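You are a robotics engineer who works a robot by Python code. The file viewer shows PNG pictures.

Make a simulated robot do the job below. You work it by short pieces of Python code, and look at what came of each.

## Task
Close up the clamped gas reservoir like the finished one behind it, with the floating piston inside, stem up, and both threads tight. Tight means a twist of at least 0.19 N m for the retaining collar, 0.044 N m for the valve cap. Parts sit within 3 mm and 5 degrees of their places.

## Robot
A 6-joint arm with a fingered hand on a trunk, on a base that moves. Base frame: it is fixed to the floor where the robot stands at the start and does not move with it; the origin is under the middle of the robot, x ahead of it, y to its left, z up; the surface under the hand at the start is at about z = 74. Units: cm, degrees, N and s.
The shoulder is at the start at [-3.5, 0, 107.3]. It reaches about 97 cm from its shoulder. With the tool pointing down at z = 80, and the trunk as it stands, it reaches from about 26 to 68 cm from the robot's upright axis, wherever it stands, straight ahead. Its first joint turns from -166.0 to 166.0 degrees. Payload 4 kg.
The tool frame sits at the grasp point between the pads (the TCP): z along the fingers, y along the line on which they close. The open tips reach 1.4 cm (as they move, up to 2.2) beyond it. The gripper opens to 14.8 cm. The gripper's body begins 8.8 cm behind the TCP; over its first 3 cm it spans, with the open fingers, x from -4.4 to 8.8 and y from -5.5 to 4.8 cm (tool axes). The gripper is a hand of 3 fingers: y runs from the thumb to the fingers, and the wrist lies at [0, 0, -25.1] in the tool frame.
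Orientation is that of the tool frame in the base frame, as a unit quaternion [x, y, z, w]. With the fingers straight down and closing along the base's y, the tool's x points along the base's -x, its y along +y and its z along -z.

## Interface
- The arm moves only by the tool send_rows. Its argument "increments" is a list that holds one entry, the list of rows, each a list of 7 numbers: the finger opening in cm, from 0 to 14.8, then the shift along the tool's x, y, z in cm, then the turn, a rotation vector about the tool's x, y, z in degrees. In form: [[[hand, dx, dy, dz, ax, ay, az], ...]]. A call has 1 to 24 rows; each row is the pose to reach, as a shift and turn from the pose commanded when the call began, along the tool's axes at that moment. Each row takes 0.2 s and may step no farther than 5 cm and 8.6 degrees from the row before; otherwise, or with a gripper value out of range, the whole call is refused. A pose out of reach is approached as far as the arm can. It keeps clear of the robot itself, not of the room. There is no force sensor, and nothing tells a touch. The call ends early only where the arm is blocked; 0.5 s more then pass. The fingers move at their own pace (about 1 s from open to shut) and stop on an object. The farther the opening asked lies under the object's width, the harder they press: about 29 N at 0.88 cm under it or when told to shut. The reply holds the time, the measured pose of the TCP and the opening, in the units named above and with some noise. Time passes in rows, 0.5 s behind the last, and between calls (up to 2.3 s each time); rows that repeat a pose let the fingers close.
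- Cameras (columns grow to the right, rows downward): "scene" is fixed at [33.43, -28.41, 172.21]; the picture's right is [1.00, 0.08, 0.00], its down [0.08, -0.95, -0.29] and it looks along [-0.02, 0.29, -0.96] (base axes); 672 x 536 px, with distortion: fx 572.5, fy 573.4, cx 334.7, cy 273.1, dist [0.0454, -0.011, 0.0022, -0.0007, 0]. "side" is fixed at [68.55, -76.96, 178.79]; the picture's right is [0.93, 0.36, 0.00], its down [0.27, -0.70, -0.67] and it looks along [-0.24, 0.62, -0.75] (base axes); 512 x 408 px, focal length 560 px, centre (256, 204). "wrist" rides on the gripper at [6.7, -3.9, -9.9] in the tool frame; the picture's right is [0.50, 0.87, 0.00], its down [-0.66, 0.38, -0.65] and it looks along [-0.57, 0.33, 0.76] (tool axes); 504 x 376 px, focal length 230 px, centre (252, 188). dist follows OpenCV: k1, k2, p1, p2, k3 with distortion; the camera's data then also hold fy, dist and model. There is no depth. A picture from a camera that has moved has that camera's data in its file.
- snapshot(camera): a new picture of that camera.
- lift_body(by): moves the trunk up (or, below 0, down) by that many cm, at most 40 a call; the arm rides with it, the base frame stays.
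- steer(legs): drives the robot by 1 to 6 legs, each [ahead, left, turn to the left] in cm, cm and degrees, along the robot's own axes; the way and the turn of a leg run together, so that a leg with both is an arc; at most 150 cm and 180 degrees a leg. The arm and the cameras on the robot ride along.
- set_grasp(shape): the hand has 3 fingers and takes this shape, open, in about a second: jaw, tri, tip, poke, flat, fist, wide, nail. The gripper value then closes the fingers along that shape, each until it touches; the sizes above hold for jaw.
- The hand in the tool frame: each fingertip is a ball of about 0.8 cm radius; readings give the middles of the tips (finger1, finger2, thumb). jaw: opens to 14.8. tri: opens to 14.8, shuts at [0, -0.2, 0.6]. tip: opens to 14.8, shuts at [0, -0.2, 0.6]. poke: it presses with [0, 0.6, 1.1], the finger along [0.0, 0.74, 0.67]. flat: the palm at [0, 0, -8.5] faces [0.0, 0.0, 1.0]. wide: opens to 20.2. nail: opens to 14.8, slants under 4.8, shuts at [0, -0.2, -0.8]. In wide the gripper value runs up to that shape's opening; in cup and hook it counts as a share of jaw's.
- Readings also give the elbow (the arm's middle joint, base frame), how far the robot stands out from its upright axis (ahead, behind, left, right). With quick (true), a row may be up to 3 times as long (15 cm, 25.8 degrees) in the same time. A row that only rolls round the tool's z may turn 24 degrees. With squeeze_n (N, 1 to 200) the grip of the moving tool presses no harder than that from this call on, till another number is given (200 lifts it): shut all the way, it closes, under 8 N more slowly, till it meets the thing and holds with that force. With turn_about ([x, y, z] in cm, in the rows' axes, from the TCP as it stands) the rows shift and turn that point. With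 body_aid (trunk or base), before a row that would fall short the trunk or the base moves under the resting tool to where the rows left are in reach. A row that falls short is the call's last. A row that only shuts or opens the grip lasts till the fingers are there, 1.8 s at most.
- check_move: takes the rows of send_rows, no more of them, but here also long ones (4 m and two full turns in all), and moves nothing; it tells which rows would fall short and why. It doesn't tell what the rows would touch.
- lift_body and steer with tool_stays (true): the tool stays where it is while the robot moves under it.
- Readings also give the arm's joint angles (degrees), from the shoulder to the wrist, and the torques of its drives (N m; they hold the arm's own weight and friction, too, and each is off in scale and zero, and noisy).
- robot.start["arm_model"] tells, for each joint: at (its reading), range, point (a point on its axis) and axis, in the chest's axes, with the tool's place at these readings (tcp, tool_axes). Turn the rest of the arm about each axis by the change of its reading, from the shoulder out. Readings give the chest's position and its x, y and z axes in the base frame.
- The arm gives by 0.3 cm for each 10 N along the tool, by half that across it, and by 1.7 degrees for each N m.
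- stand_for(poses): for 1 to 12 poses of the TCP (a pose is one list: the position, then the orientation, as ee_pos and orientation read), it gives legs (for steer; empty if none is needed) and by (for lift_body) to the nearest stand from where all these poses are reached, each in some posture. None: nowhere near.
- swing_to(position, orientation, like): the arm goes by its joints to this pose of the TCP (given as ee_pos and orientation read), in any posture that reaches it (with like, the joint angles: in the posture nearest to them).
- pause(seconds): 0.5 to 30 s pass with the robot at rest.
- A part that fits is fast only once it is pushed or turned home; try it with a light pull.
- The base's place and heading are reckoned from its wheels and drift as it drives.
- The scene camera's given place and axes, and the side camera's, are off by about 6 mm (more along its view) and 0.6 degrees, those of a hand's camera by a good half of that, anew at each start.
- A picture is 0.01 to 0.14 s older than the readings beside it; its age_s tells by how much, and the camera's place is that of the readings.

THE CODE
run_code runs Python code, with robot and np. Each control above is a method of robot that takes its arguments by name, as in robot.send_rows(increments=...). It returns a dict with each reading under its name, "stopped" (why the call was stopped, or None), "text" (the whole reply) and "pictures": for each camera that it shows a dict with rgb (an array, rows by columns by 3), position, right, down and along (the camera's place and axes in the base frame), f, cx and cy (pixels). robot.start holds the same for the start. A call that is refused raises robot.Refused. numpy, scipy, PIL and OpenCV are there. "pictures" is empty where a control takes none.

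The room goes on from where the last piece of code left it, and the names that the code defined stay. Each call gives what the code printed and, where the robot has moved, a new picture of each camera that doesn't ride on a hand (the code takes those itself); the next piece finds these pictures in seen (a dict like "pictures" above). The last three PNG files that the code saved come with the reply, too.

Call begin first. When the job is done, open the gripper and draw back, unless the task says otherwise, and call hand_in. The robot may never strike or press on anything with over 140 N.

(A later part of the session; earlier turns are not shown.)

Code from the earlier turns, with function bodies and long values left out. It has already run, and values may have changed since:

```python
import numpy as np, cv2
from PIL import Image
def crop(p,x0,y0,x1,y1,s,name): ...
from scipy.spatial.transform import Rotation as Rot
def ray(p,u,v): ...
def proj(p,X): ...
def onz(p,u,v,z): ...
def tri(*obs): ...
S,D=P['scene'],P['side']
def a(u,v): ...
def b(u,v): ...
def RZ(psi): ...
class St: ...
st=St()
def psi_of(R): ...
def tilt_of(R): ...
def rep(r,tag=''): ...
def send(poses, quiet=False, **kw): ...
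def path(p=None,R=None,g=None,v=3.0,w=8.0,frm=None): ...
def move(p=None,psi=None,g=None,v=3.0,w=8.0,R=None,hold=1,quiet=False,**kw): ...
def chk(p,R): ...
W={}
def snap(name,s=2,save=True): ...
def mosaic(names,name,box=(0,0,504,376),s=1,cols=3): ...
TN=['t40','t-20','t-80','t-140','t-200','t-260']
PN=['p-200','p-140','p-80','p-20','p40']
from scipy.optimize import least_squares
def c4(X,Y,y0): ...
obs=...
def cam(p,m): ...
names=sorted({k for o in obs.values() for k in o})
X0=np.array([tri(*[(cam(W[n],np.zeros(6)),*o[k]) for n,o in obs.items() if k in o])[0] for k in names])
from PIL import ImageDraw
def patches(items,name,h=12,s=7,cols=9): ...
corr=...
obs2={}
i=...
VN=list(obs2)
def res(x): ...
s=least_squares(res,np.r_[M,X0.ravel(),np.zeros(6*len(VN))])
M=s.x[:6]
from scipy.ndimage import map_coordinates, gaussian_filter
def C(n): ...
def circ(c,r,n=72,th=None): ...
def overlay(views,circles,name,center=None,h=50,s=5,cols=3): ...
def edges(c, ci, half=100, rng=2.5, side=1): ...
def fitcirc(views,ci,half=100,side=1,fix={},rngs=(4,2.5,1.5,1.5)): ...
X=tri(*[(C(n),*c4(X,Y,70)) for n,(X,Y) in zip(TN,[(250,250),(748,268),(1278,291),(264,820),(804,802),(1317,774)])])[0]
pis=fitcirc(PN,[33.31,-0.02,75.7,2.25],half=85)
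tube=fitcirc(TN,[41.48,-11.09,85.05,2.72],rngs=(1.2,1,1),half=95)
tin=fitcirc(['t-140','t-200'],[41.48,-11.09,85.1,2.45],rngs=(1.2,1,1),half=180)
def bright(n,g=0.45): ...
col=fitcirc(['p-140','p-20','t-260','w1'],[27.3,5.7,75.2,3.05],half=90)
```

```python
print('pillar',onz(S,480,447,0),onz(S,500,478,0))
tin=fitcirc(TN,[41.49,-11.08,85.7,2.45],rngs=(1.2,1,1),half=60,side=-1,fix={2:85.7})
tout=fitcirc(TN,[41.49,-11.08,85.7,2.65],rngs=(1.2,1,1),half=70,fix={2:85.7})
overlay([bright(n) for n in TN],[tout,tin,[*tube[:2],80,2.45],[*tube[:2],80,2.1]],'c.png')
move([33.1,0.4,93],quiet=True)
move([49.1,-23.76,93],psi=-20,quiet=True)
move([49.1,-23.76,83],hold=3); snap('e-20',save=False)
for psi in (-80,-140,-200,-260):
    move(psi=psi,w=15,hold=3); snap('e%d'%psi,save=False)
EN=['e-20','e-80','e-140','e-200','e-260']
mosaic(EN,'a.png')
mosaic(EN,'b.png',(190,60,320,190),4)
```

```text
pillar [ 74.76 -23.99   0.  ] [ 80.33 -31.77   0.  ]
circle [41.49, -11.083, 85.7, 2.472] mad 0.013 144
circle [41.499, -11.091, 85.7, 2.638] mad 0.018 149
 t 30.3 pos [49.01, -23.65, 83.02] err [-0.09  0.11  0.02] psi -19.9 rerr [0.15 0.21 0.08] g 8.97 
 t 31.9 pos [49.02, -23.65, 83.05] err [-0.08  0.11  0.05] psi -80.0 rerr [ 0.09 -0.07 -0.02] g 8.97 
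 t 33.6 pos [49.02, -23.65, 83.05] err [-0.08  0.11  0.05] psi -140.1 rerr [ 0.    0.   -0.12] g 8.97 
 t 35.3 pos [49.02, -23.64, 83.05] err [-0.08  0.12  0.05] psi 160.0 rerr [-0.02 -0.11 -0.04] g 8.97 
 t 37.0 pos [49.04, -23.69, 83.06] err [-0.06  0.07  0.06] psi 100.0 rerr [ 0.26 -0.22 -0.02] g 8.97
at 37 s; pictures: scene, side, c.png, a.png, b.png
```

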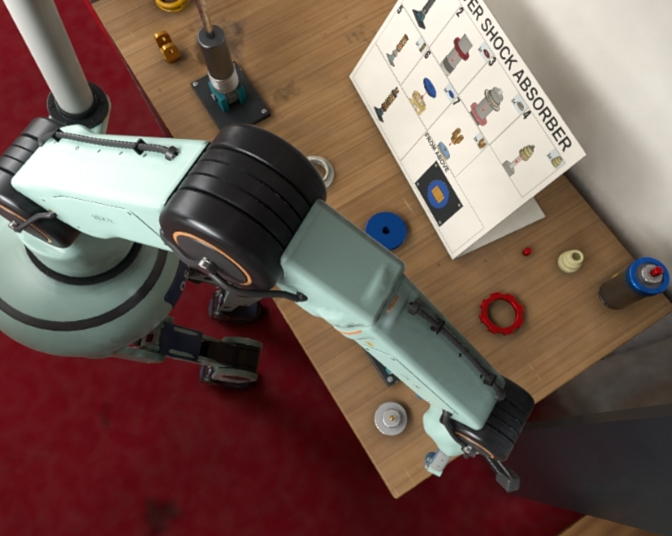

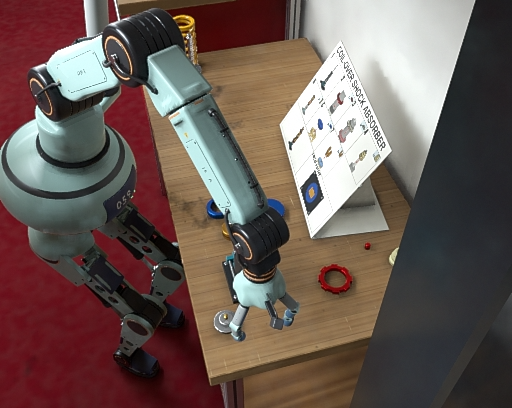

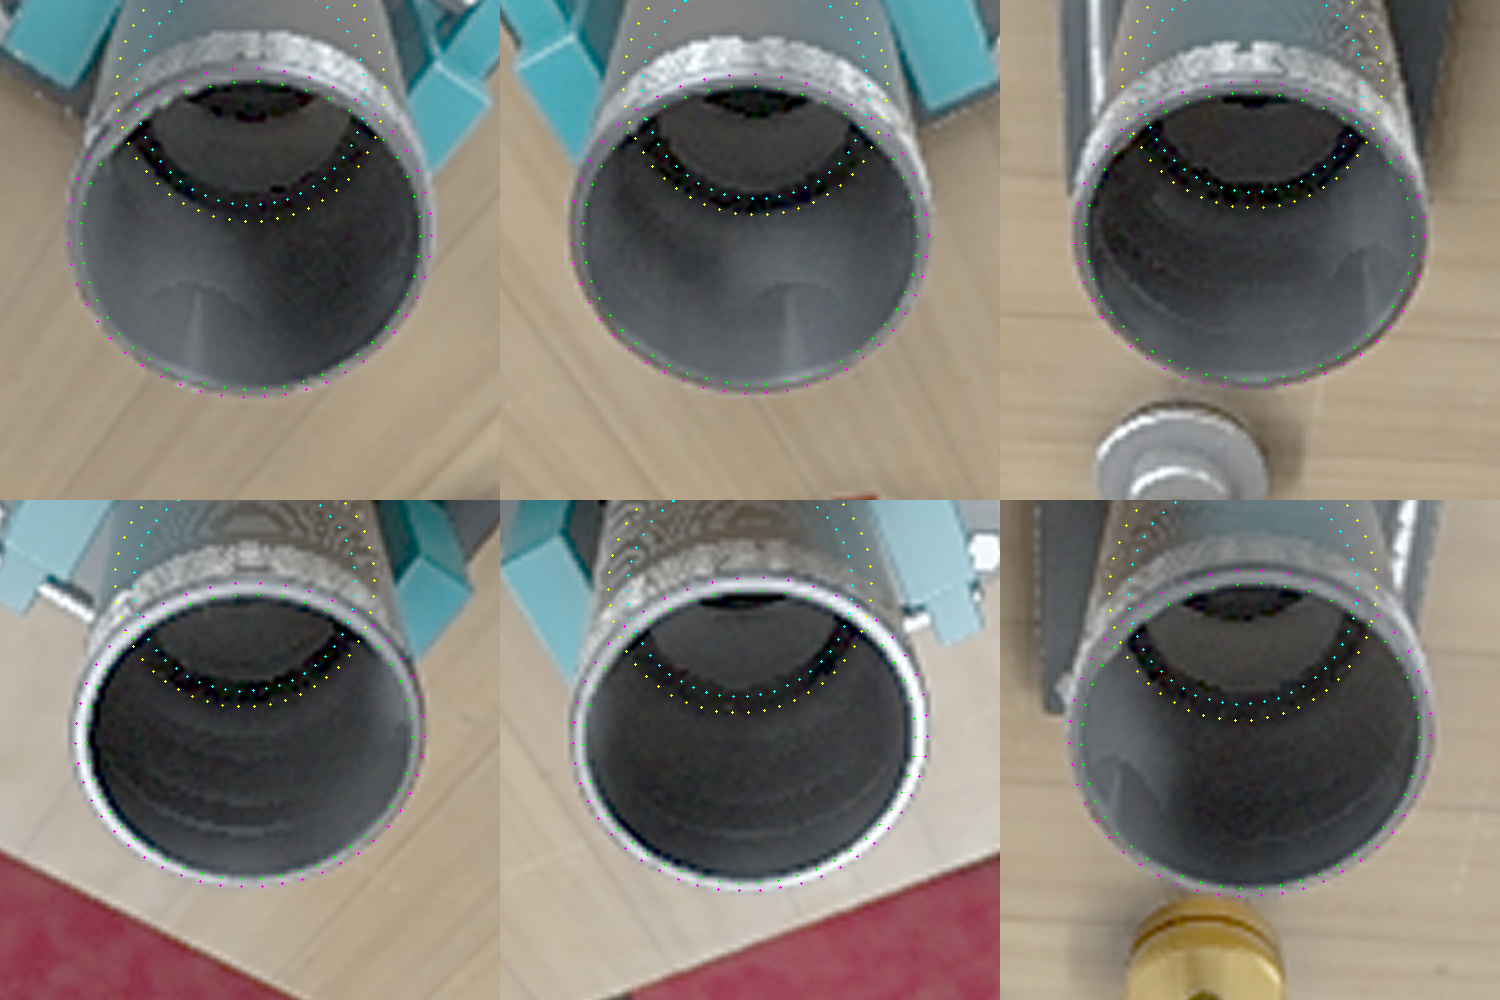

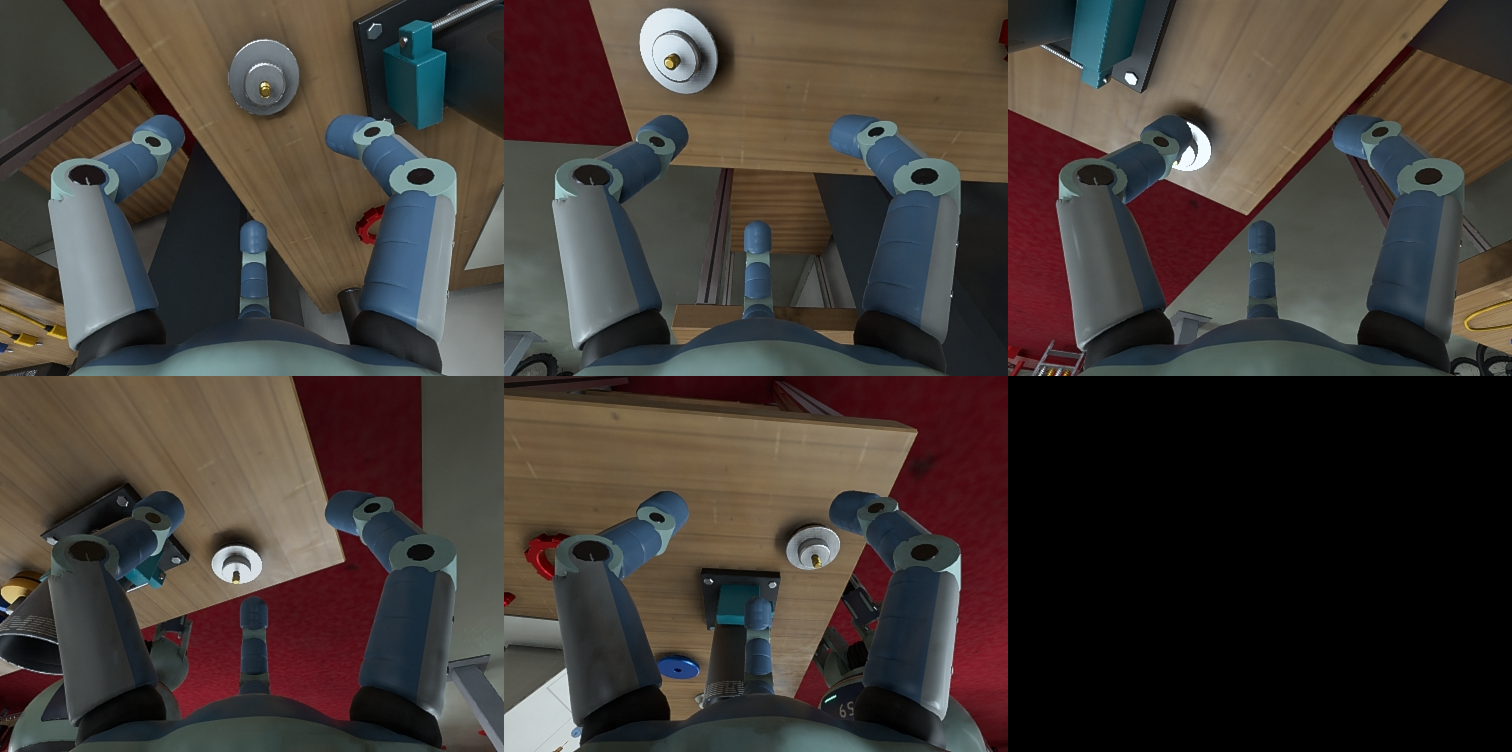

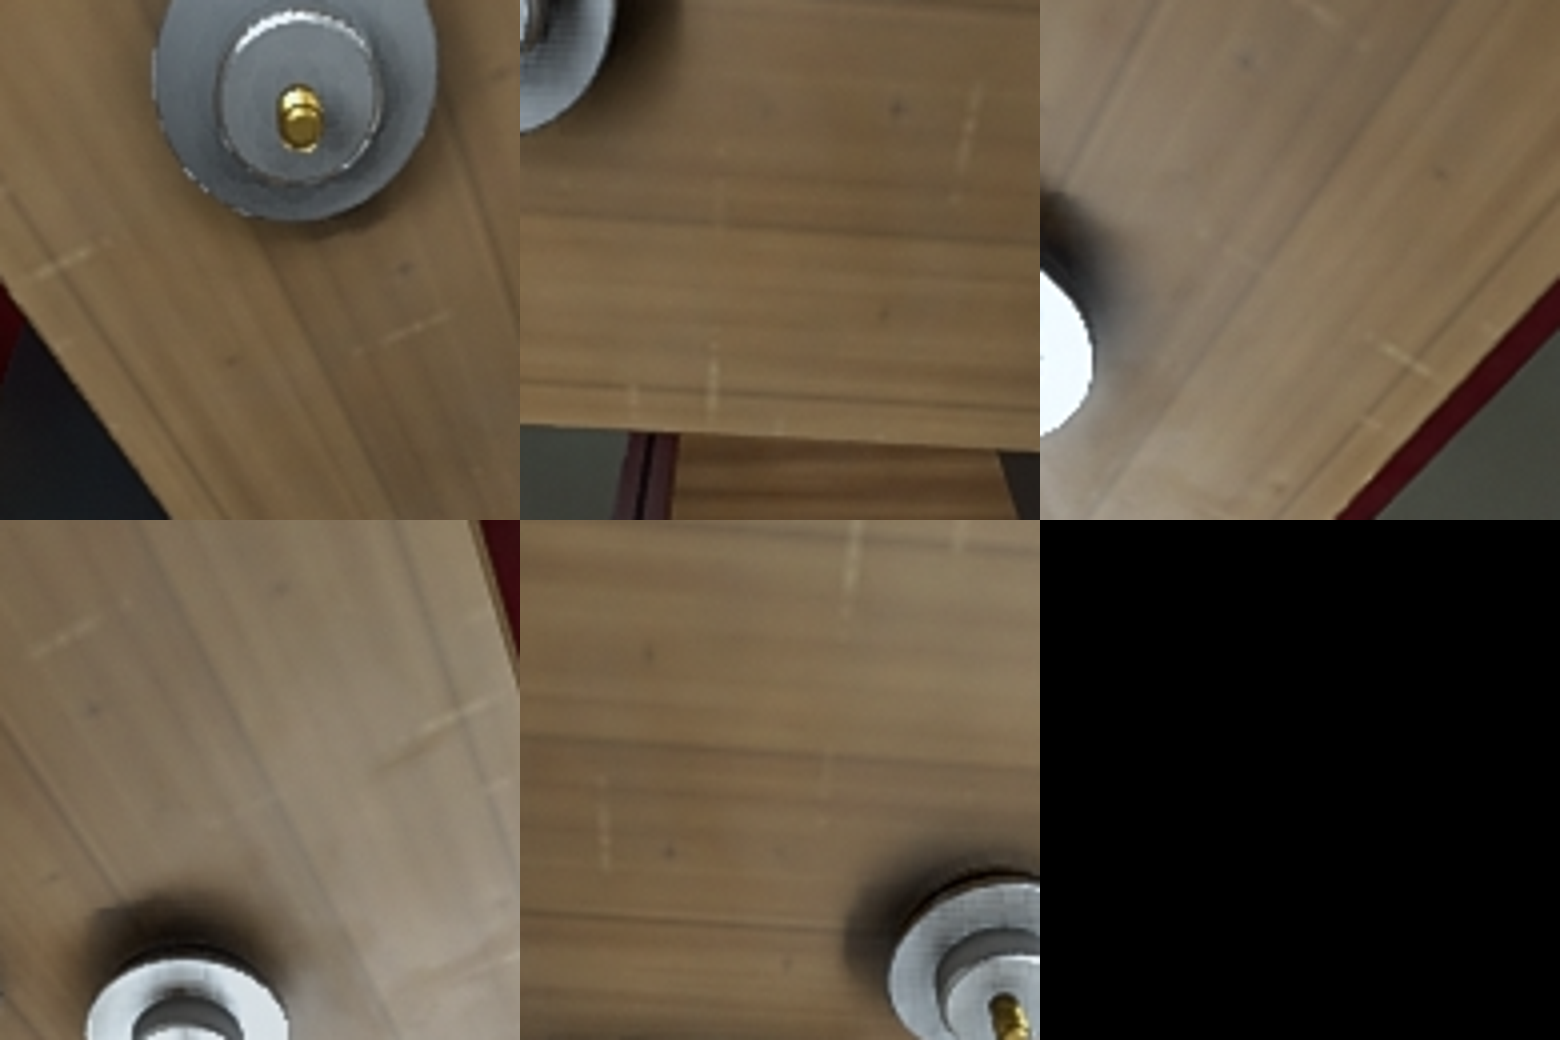

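```python
def ma(X,Y): return (X%504,Y%376)
X,e=tri((C('e-20'),*c4(300,130,60)),(C('e-80'),*ma(671,62)),(C('e-200'),*ma(236,581)),(C('e-260'),*ma(819,562)))
print(X,e)
Vt=X
fl=fitcirc(['e-20','e-80','e-200','e-260'],[*X[:2],75.0,2.65],half=110)
bo=fitcirc(['e-20','e-80','e-200','e-260'],[*X[:2],76.3,1.45],half=110,rngs=(2.5,1.5,1.5))
overlay(['e-20','e-80','e-200','e-260'],[fl,bo,[*X,0.35]],'a.png',h=48,s=7,cols=2)
move([49.1,-23.76,95],quiet=True)
move([36,-28,97],psi=-200,quiet=True)
overlay(['p-20','t-20','t-80'],[[49.1,-23.76,75,2.65]],'b.png',h=48,s=4)
```

```text
[ 43.19 -23.39  78.88] [1.72, 1.76, 0.34, 0.87]
circle [43.336, -23.268, 75.128, 2.451] mad 0.032 53
circle [43.227, -23.305, 76.132, 1.426] mad 0.055 46
at 40 s; pictures: scene, side, a.png, b.png
```

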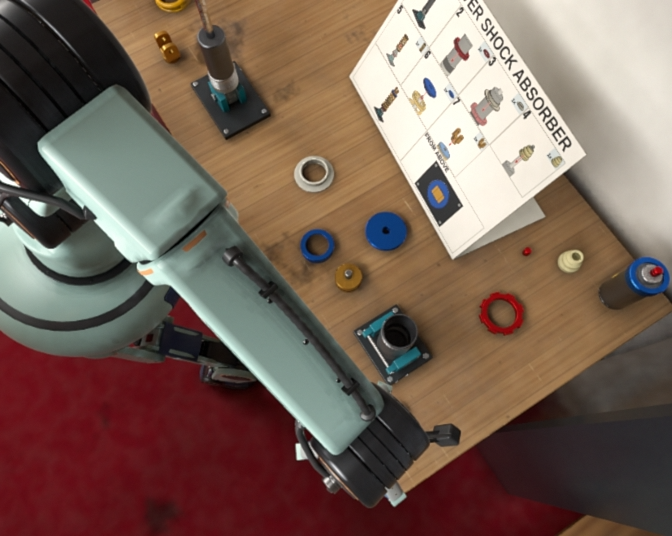

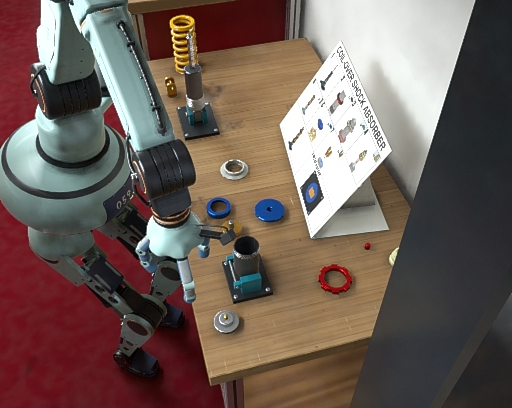

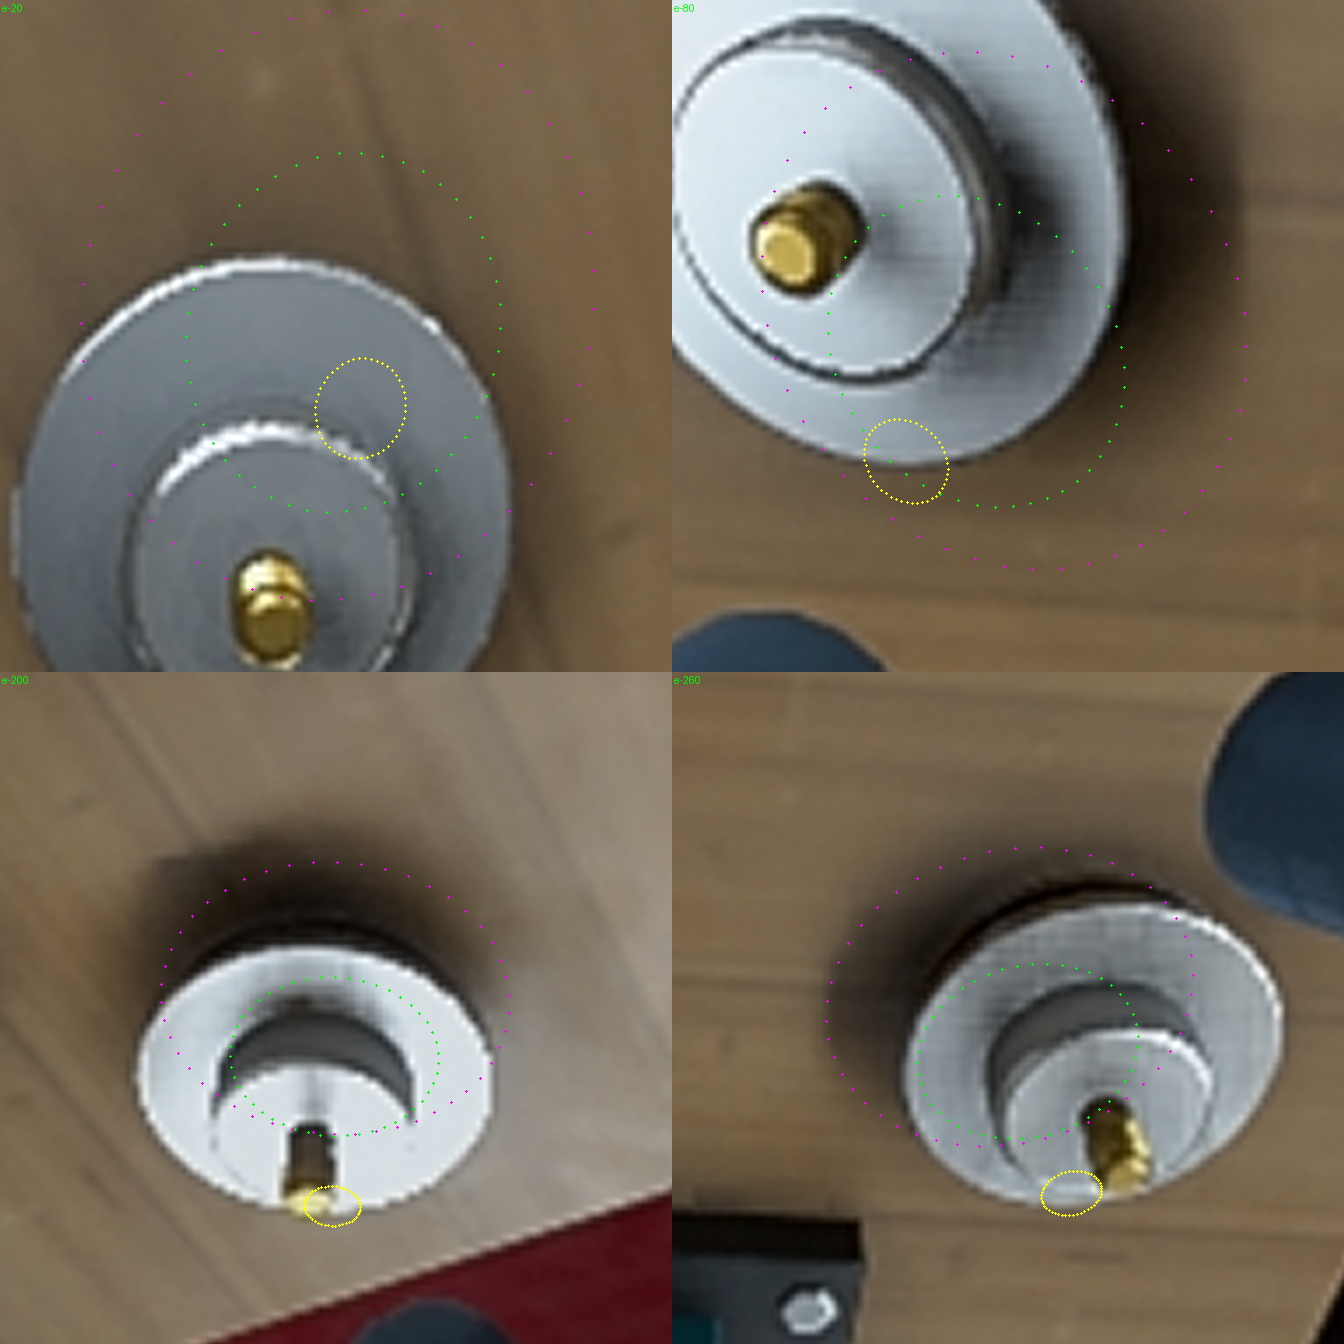

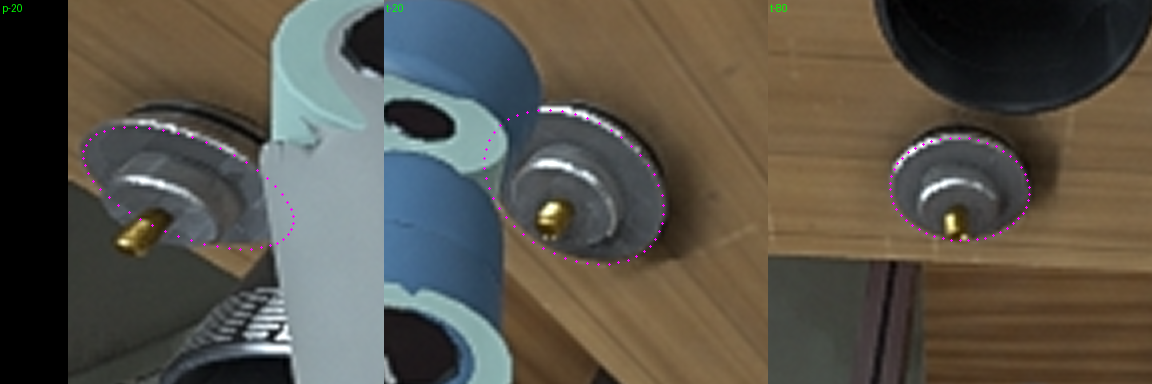

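```python
X,e=tri((C('e-80'),*ma(671,62)),(C('e-200'),*ma(236,581)),(C('e-260'),*ma(819,562)))
print(X,e)
move([X[0],X[1],97],quiet=True)
move([X[0],X[1]-0.5,88],hold=3); snap('f-200',save=False)
for psi in (-140,-80,-20,40):
    move(psi=psi,w=15,hold=3); snap('f%d'%psi,save=False)
FN=['f-200','f-140','f-80','f-20','f40']
fl=fitcirc(FN+['e-80','e-200','e-260'],[*X[:2],74.9,2.65],half=110,rngs=(2.5,1.5,1.5))
bo=fitcirc(FN+['e-80','e-200','e-260'],[*X[:2],76.1,1.45],half=130,rngs=(2,1.5,1.5))
overlay(FN+['e-80','e-200','e-260'],[fl,bo,[*X,0.35]],'a.png',h=40,s=5,cols=4)
```

```text
[ 41.39 -23.28  76.76] [0.1, 0.11, 0.12]
 t 43.2 pos [41.41, -23.61, 88.09] err [0.02 0.17 0.09] psi 160.2 rerr [-0.09  0.13  0.19] g 8.97 
 t 44.9 pos [41.34, -23.71, 88.09] err [-0.05  0.07  0.09] psi -140.0 rerr [-0.18 -0.19 -0.01] g 8.97 
 t 46.4 pos [41.34, -23.71, 88.09] err [-0.05  0.07  0.09] psi -79.9 rerr [0.   0.   0.14] g 8.97 
 t 47.9 pos [41.34, -23.72, 88.1] err [-0.05  0.06  0.1 ] psi -19.9 rerr [0.13 0.09 0.08] g 8.97 
 t 49.6 pos [41.34, -23.71, 88.1] err [-0.05  0.07  0.1 ] psi 39.9 rerr [ 0.14  0.29 -0.12] g 8.97 
circle [41.522, -23.182, 74.903, 2.599] mad 0.035 327
circle [41.556, -23.155, 76.071, 1.448] mad 0.045 349
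at 50 s; pictures: scene, side, a.png
```

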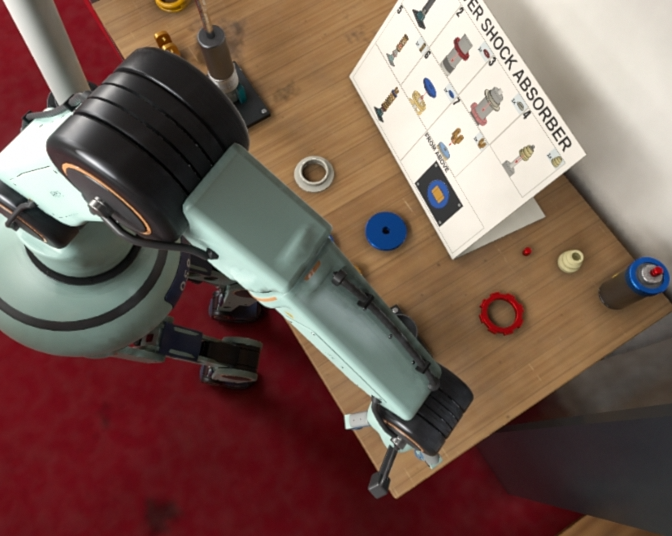

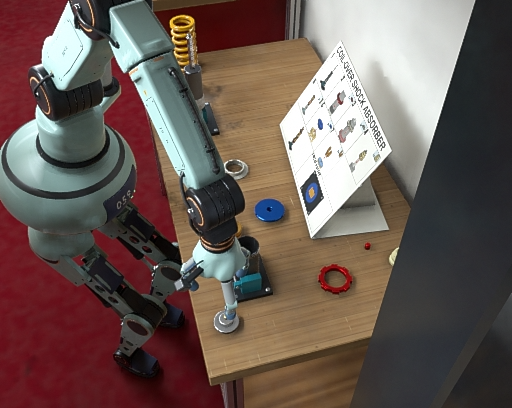

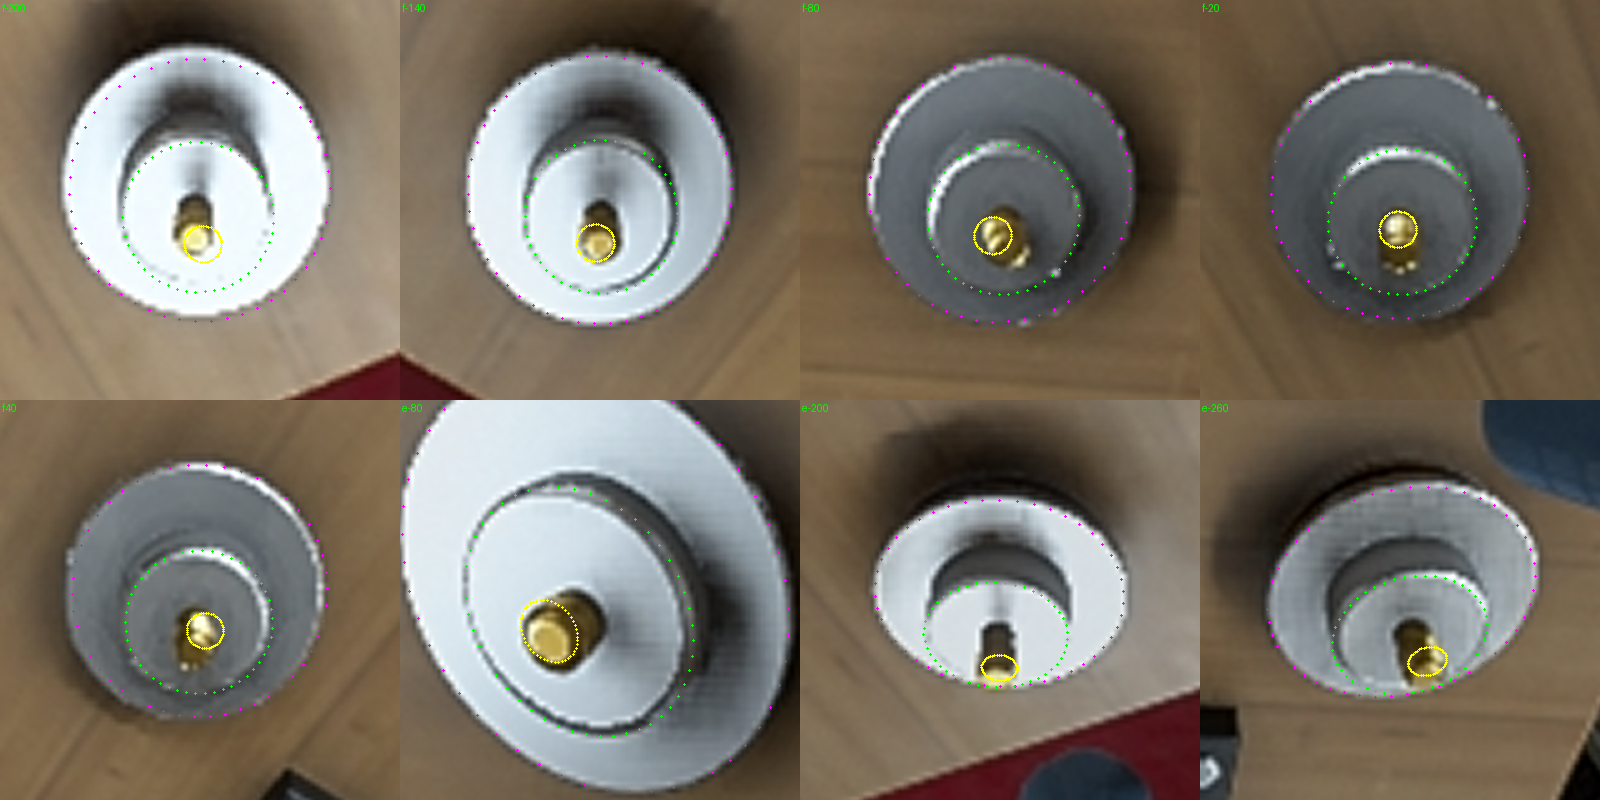

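```python
move([41.5,-23,95],quiet=True)
move([55,-8,95],psi=0,quiet=True)
move([62,-4,90],psi=0,g=6,hold=3); snap('r1')
move([66,-5,88],psi=30,hold=3); snap('r2')
move([63,-3,84],psi=55,hold=3); snap('r3')
print(st.last['text'])
```

```text
t 54.6 pos [61.99, -3.92, 89.98] err [-0.01  0.08 -0.02] psi -0.1 rerr [ 0.    0.11 -0.11] g 5.97 
 t 56.1 pos [65.92, -4.91, 88.03] err [-0.08  0.09  0.03] psi 29.8 rerr [ 0.08  0.14 -0.2 ] g 5.98 
 t 57.6 pos [62.94, -2.91, 83.9] err [-0.06  0.09 -0.1 ] psi 55.0 rerr [0.05 0.15 0.03] g 5.98 
time: 57.6
ee_pos: [62.94, -2.91, 83.9]
orientation: [-0.462, 0.887, 0.001, -0.001]
grip_width: 5.98
shape: jaw
fingertips: [[3.31, 1.96, 0.57], [-3.24, 1.93, 0.55], [0.05, -3.82, 0.62]]
joint angles: [2.6, 50.6, 0.0, 58.6, 0.6, 61.1, -147.8]
joint torques: [0.3, -25.49, -0.71, -7.41, -0.02, 0.12, -0.04]
elbow: [30.97, -1.2, 122.43]
joints allow a turn about the tool's z of: [320.0, -20.0]
trunk travel left (down, up): [-22.5, 9.2]
robot x, y, heading: [0.08, -0.07, 0.1]
stands out: [69.7, 30.2, 35.1, 26.0]
chest position: [-6.42, 0.03, 107.76]
chest axes: [[0.9857, 0.0, -0.1686], [0.0, 1.0, 0.0], [0.1686, 0.0, 0.9857]]
at 58 s; pictures: scene, side, r1.png, r2.png, r3.png
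```

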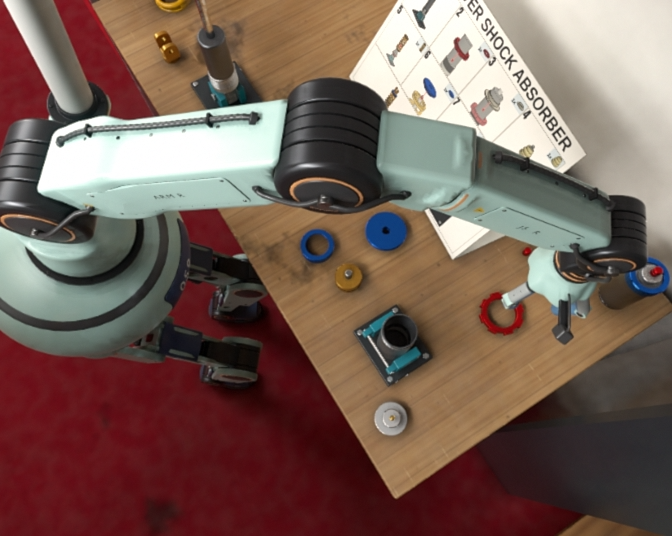

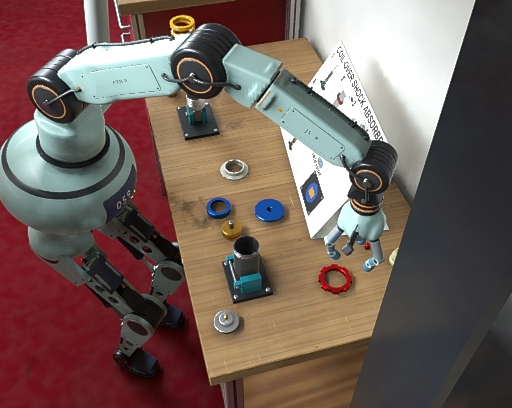

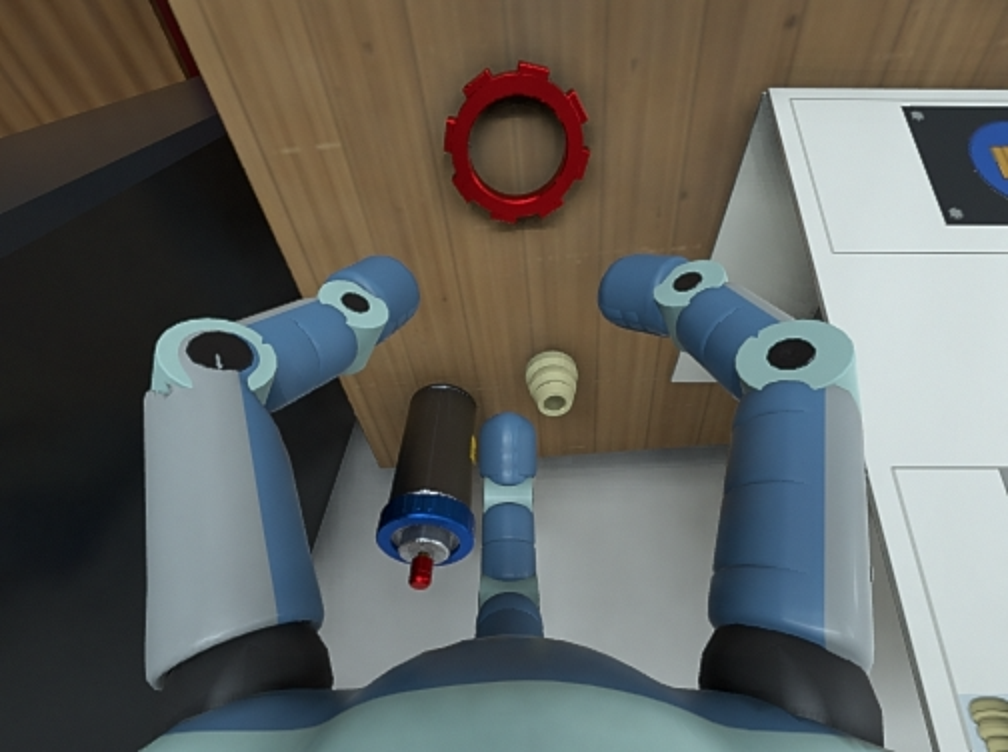

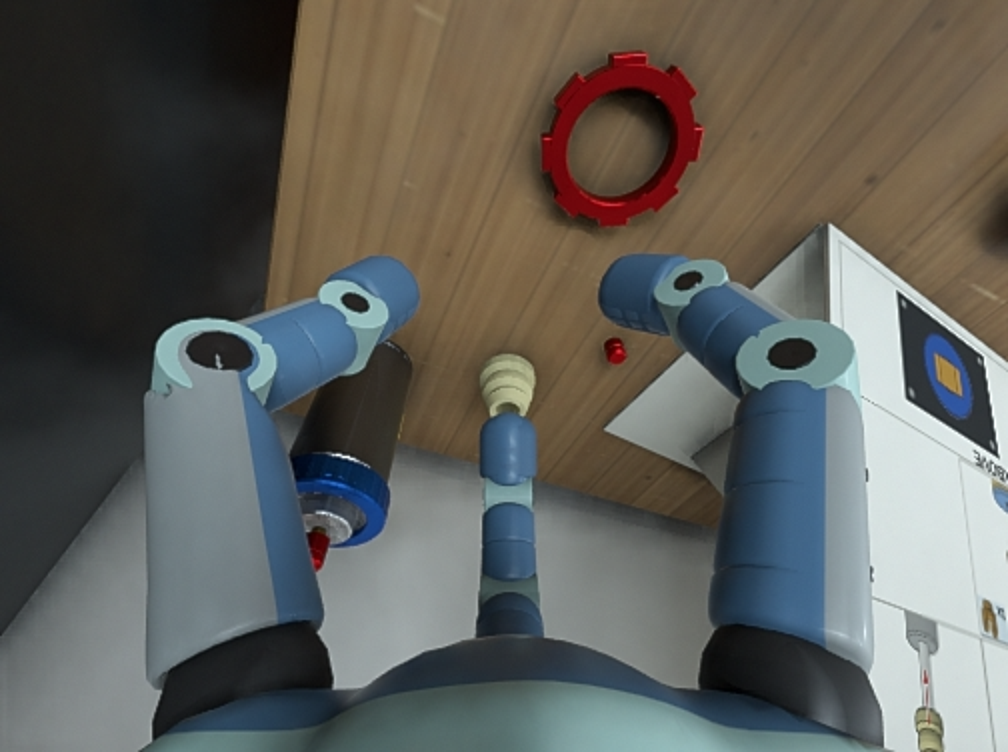

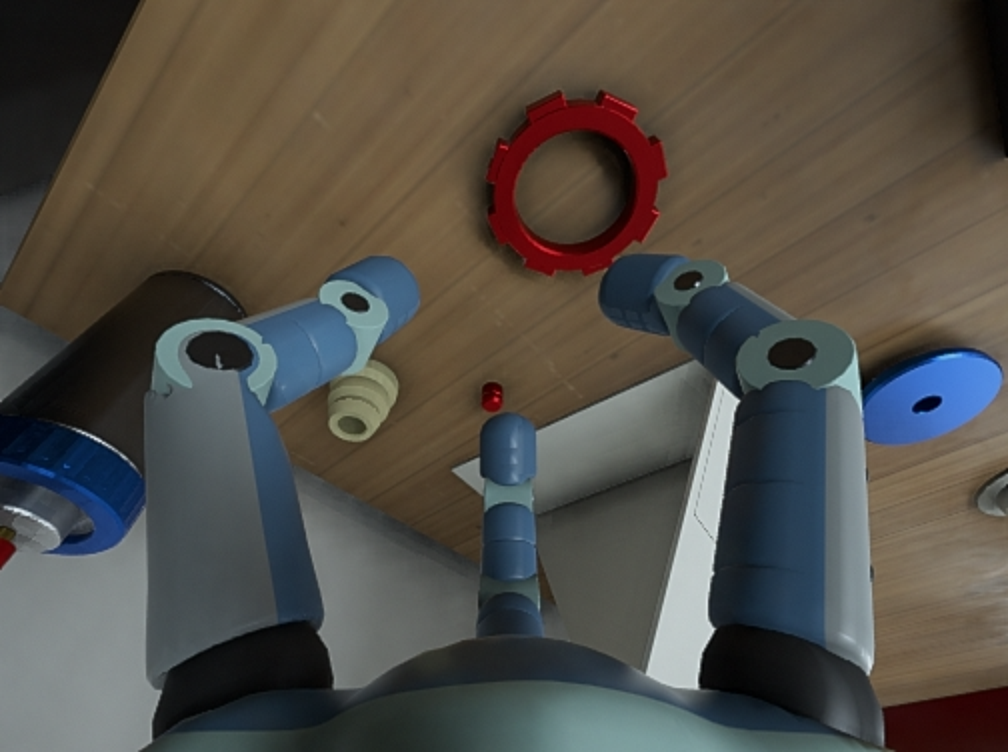

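```python
def TR(psi,tilt,az):
    # tool z leaned by tilt towards azimuth az
    ax=np.array([np.sin(np.radians(az)),-np.cos(np.radians(az)),0])
    return Rot.from_rotvec(np.radians(tilt)*ax)*RZ(psi)
print(TR(-15,20,15).as_matrix()[:,2])
move([62,-4,94],psi=10,quiet=True)
print(chk([74,-1,94],TR(-15,15,15)))
move([74,-1,94],R=TR(-15,15,15),g=12,hold=3); snap('r4',save=False)
move([70,-3,91],R=TR(-10,32,20),g=12,hold=3); snap('r5',save=False)
mosaic(['r4','r5'],'a.png',s=1.5,cols=2)
crop(W['r1'],175,180,255,305,7,'b.png')
```

```text
[ 0.33  0.09 -0.94]
every row is in reach
fingertips at the last pose, as now bent (base frame): [[71.5, 1.8, 93.0], [77.7, 0.1, 94.4], [73.2, -4.5, 93.0]]
 t 60.9 pos [73.92, -0.82, 93.88] err [-0.08  0.18 -0.12] psi -15.6 rerr [-0.02  0.05  0.28] g 11.71 
 t 62.3 pos [69.89, -2.79, 91.02] err [-0.11  0.21  0.02] psi -14.5 rerr [-0.11  0.03 -0.28] g 11.71
at 62 s; pictures: scene, side, a.png, b.png
```

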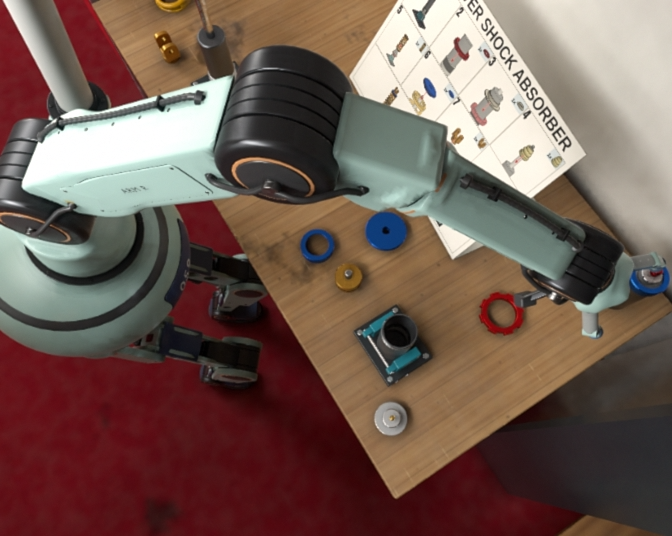

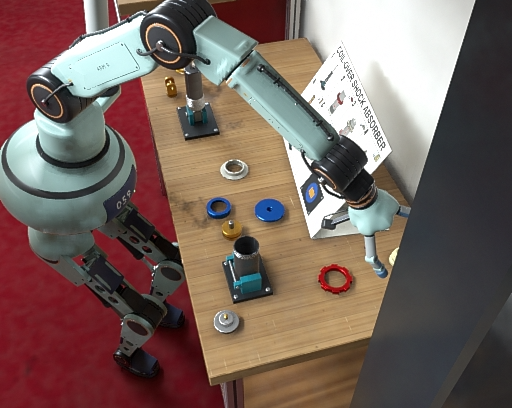

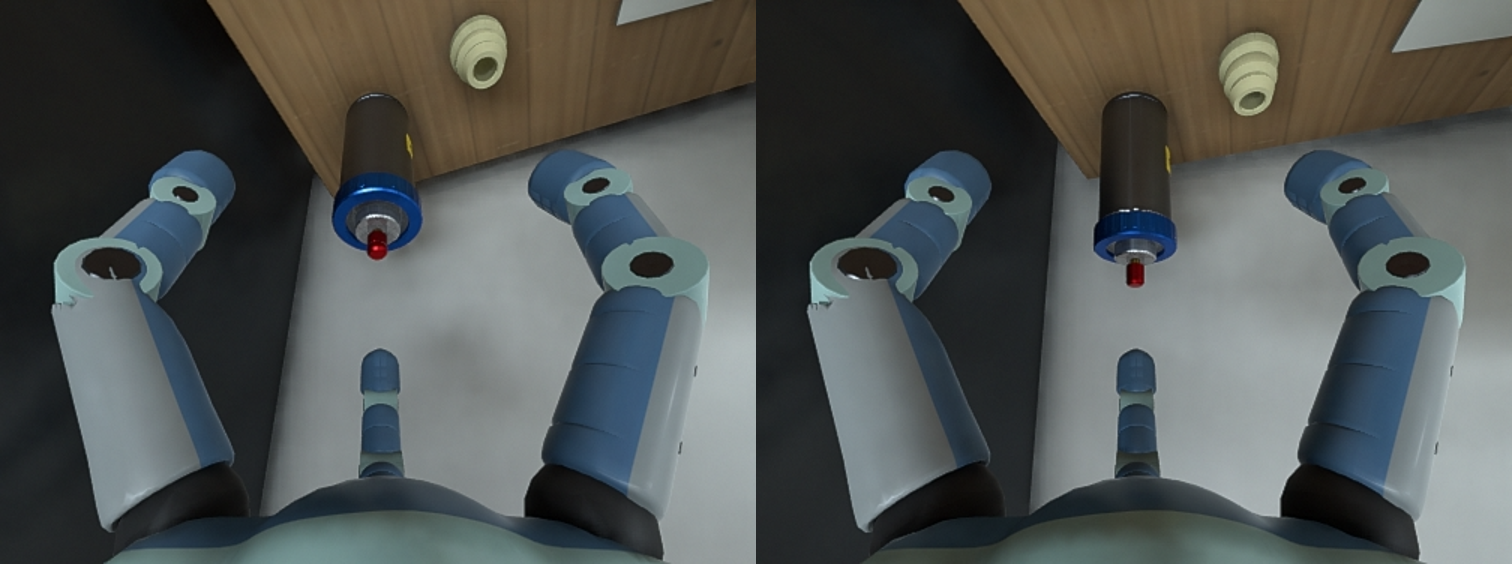

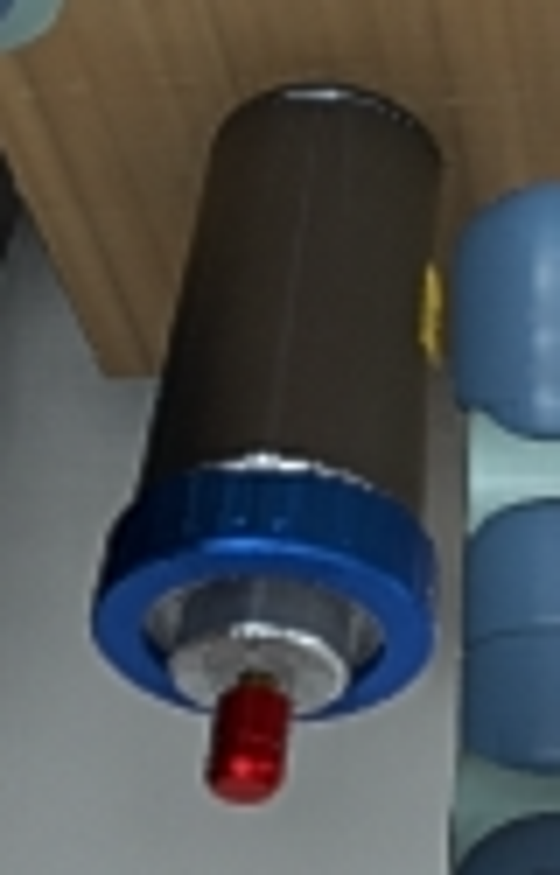

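```python
move([60,-5,95],psi=-20,g=6,quiet=True)
move([45,-5,96],quiet=True)
X,e=tri((C('r1'),175+246/7,180+775/7),(C('r4'),377/1.5,252/1.5),(C('r5'),(1135-756)/1.5,284/1.5),(C('t40'),15,301),(C('w2'),281.5,297))
print('fin cap top',X,e)
fc=fitcirc(['r1','r4','r5','t40'],[*X[:2],X[2]-2.6,2.95],half=100,rngs=(3,2,1.5))
overlay(['r1','r4','r5','t40'],[fc,[*fc[:2],fc[2]-1.4,3.0],[*fc[:2],X[2],0.55],[*fc[:2],X[2]-1.3,0.55],[*fc[:2],X[2]-1.7,1.45]],'a.png',h=40,s=8,cols=2)
RC,e=tri((C('r2'),308,177),(C('r3'),246,201),(C('t40'),167,230),(C('t-20'),325,235.5),(C('w2'),311,208))
print('red cap',RC,e)
overlay(['r2','r3','t40','t-20'],[[*RC,0.55],[*RC[:2],73.6,0.55]],'b.png',h=14,s=14,cols=4)
```

```text
fin cap top [79.76  0.52 87.61] [0.05, 0.12, 0.33, 0.39, 0.14]
circle [79.577, 0.474, 85.196, 2.97] mad 0.062 127
red cap [64.7   7.16 74.39] [0.03, 0.02, 0.2, 0.08, 0.2]
at 66 s; pictures: scene, side, a.png, b.png
```

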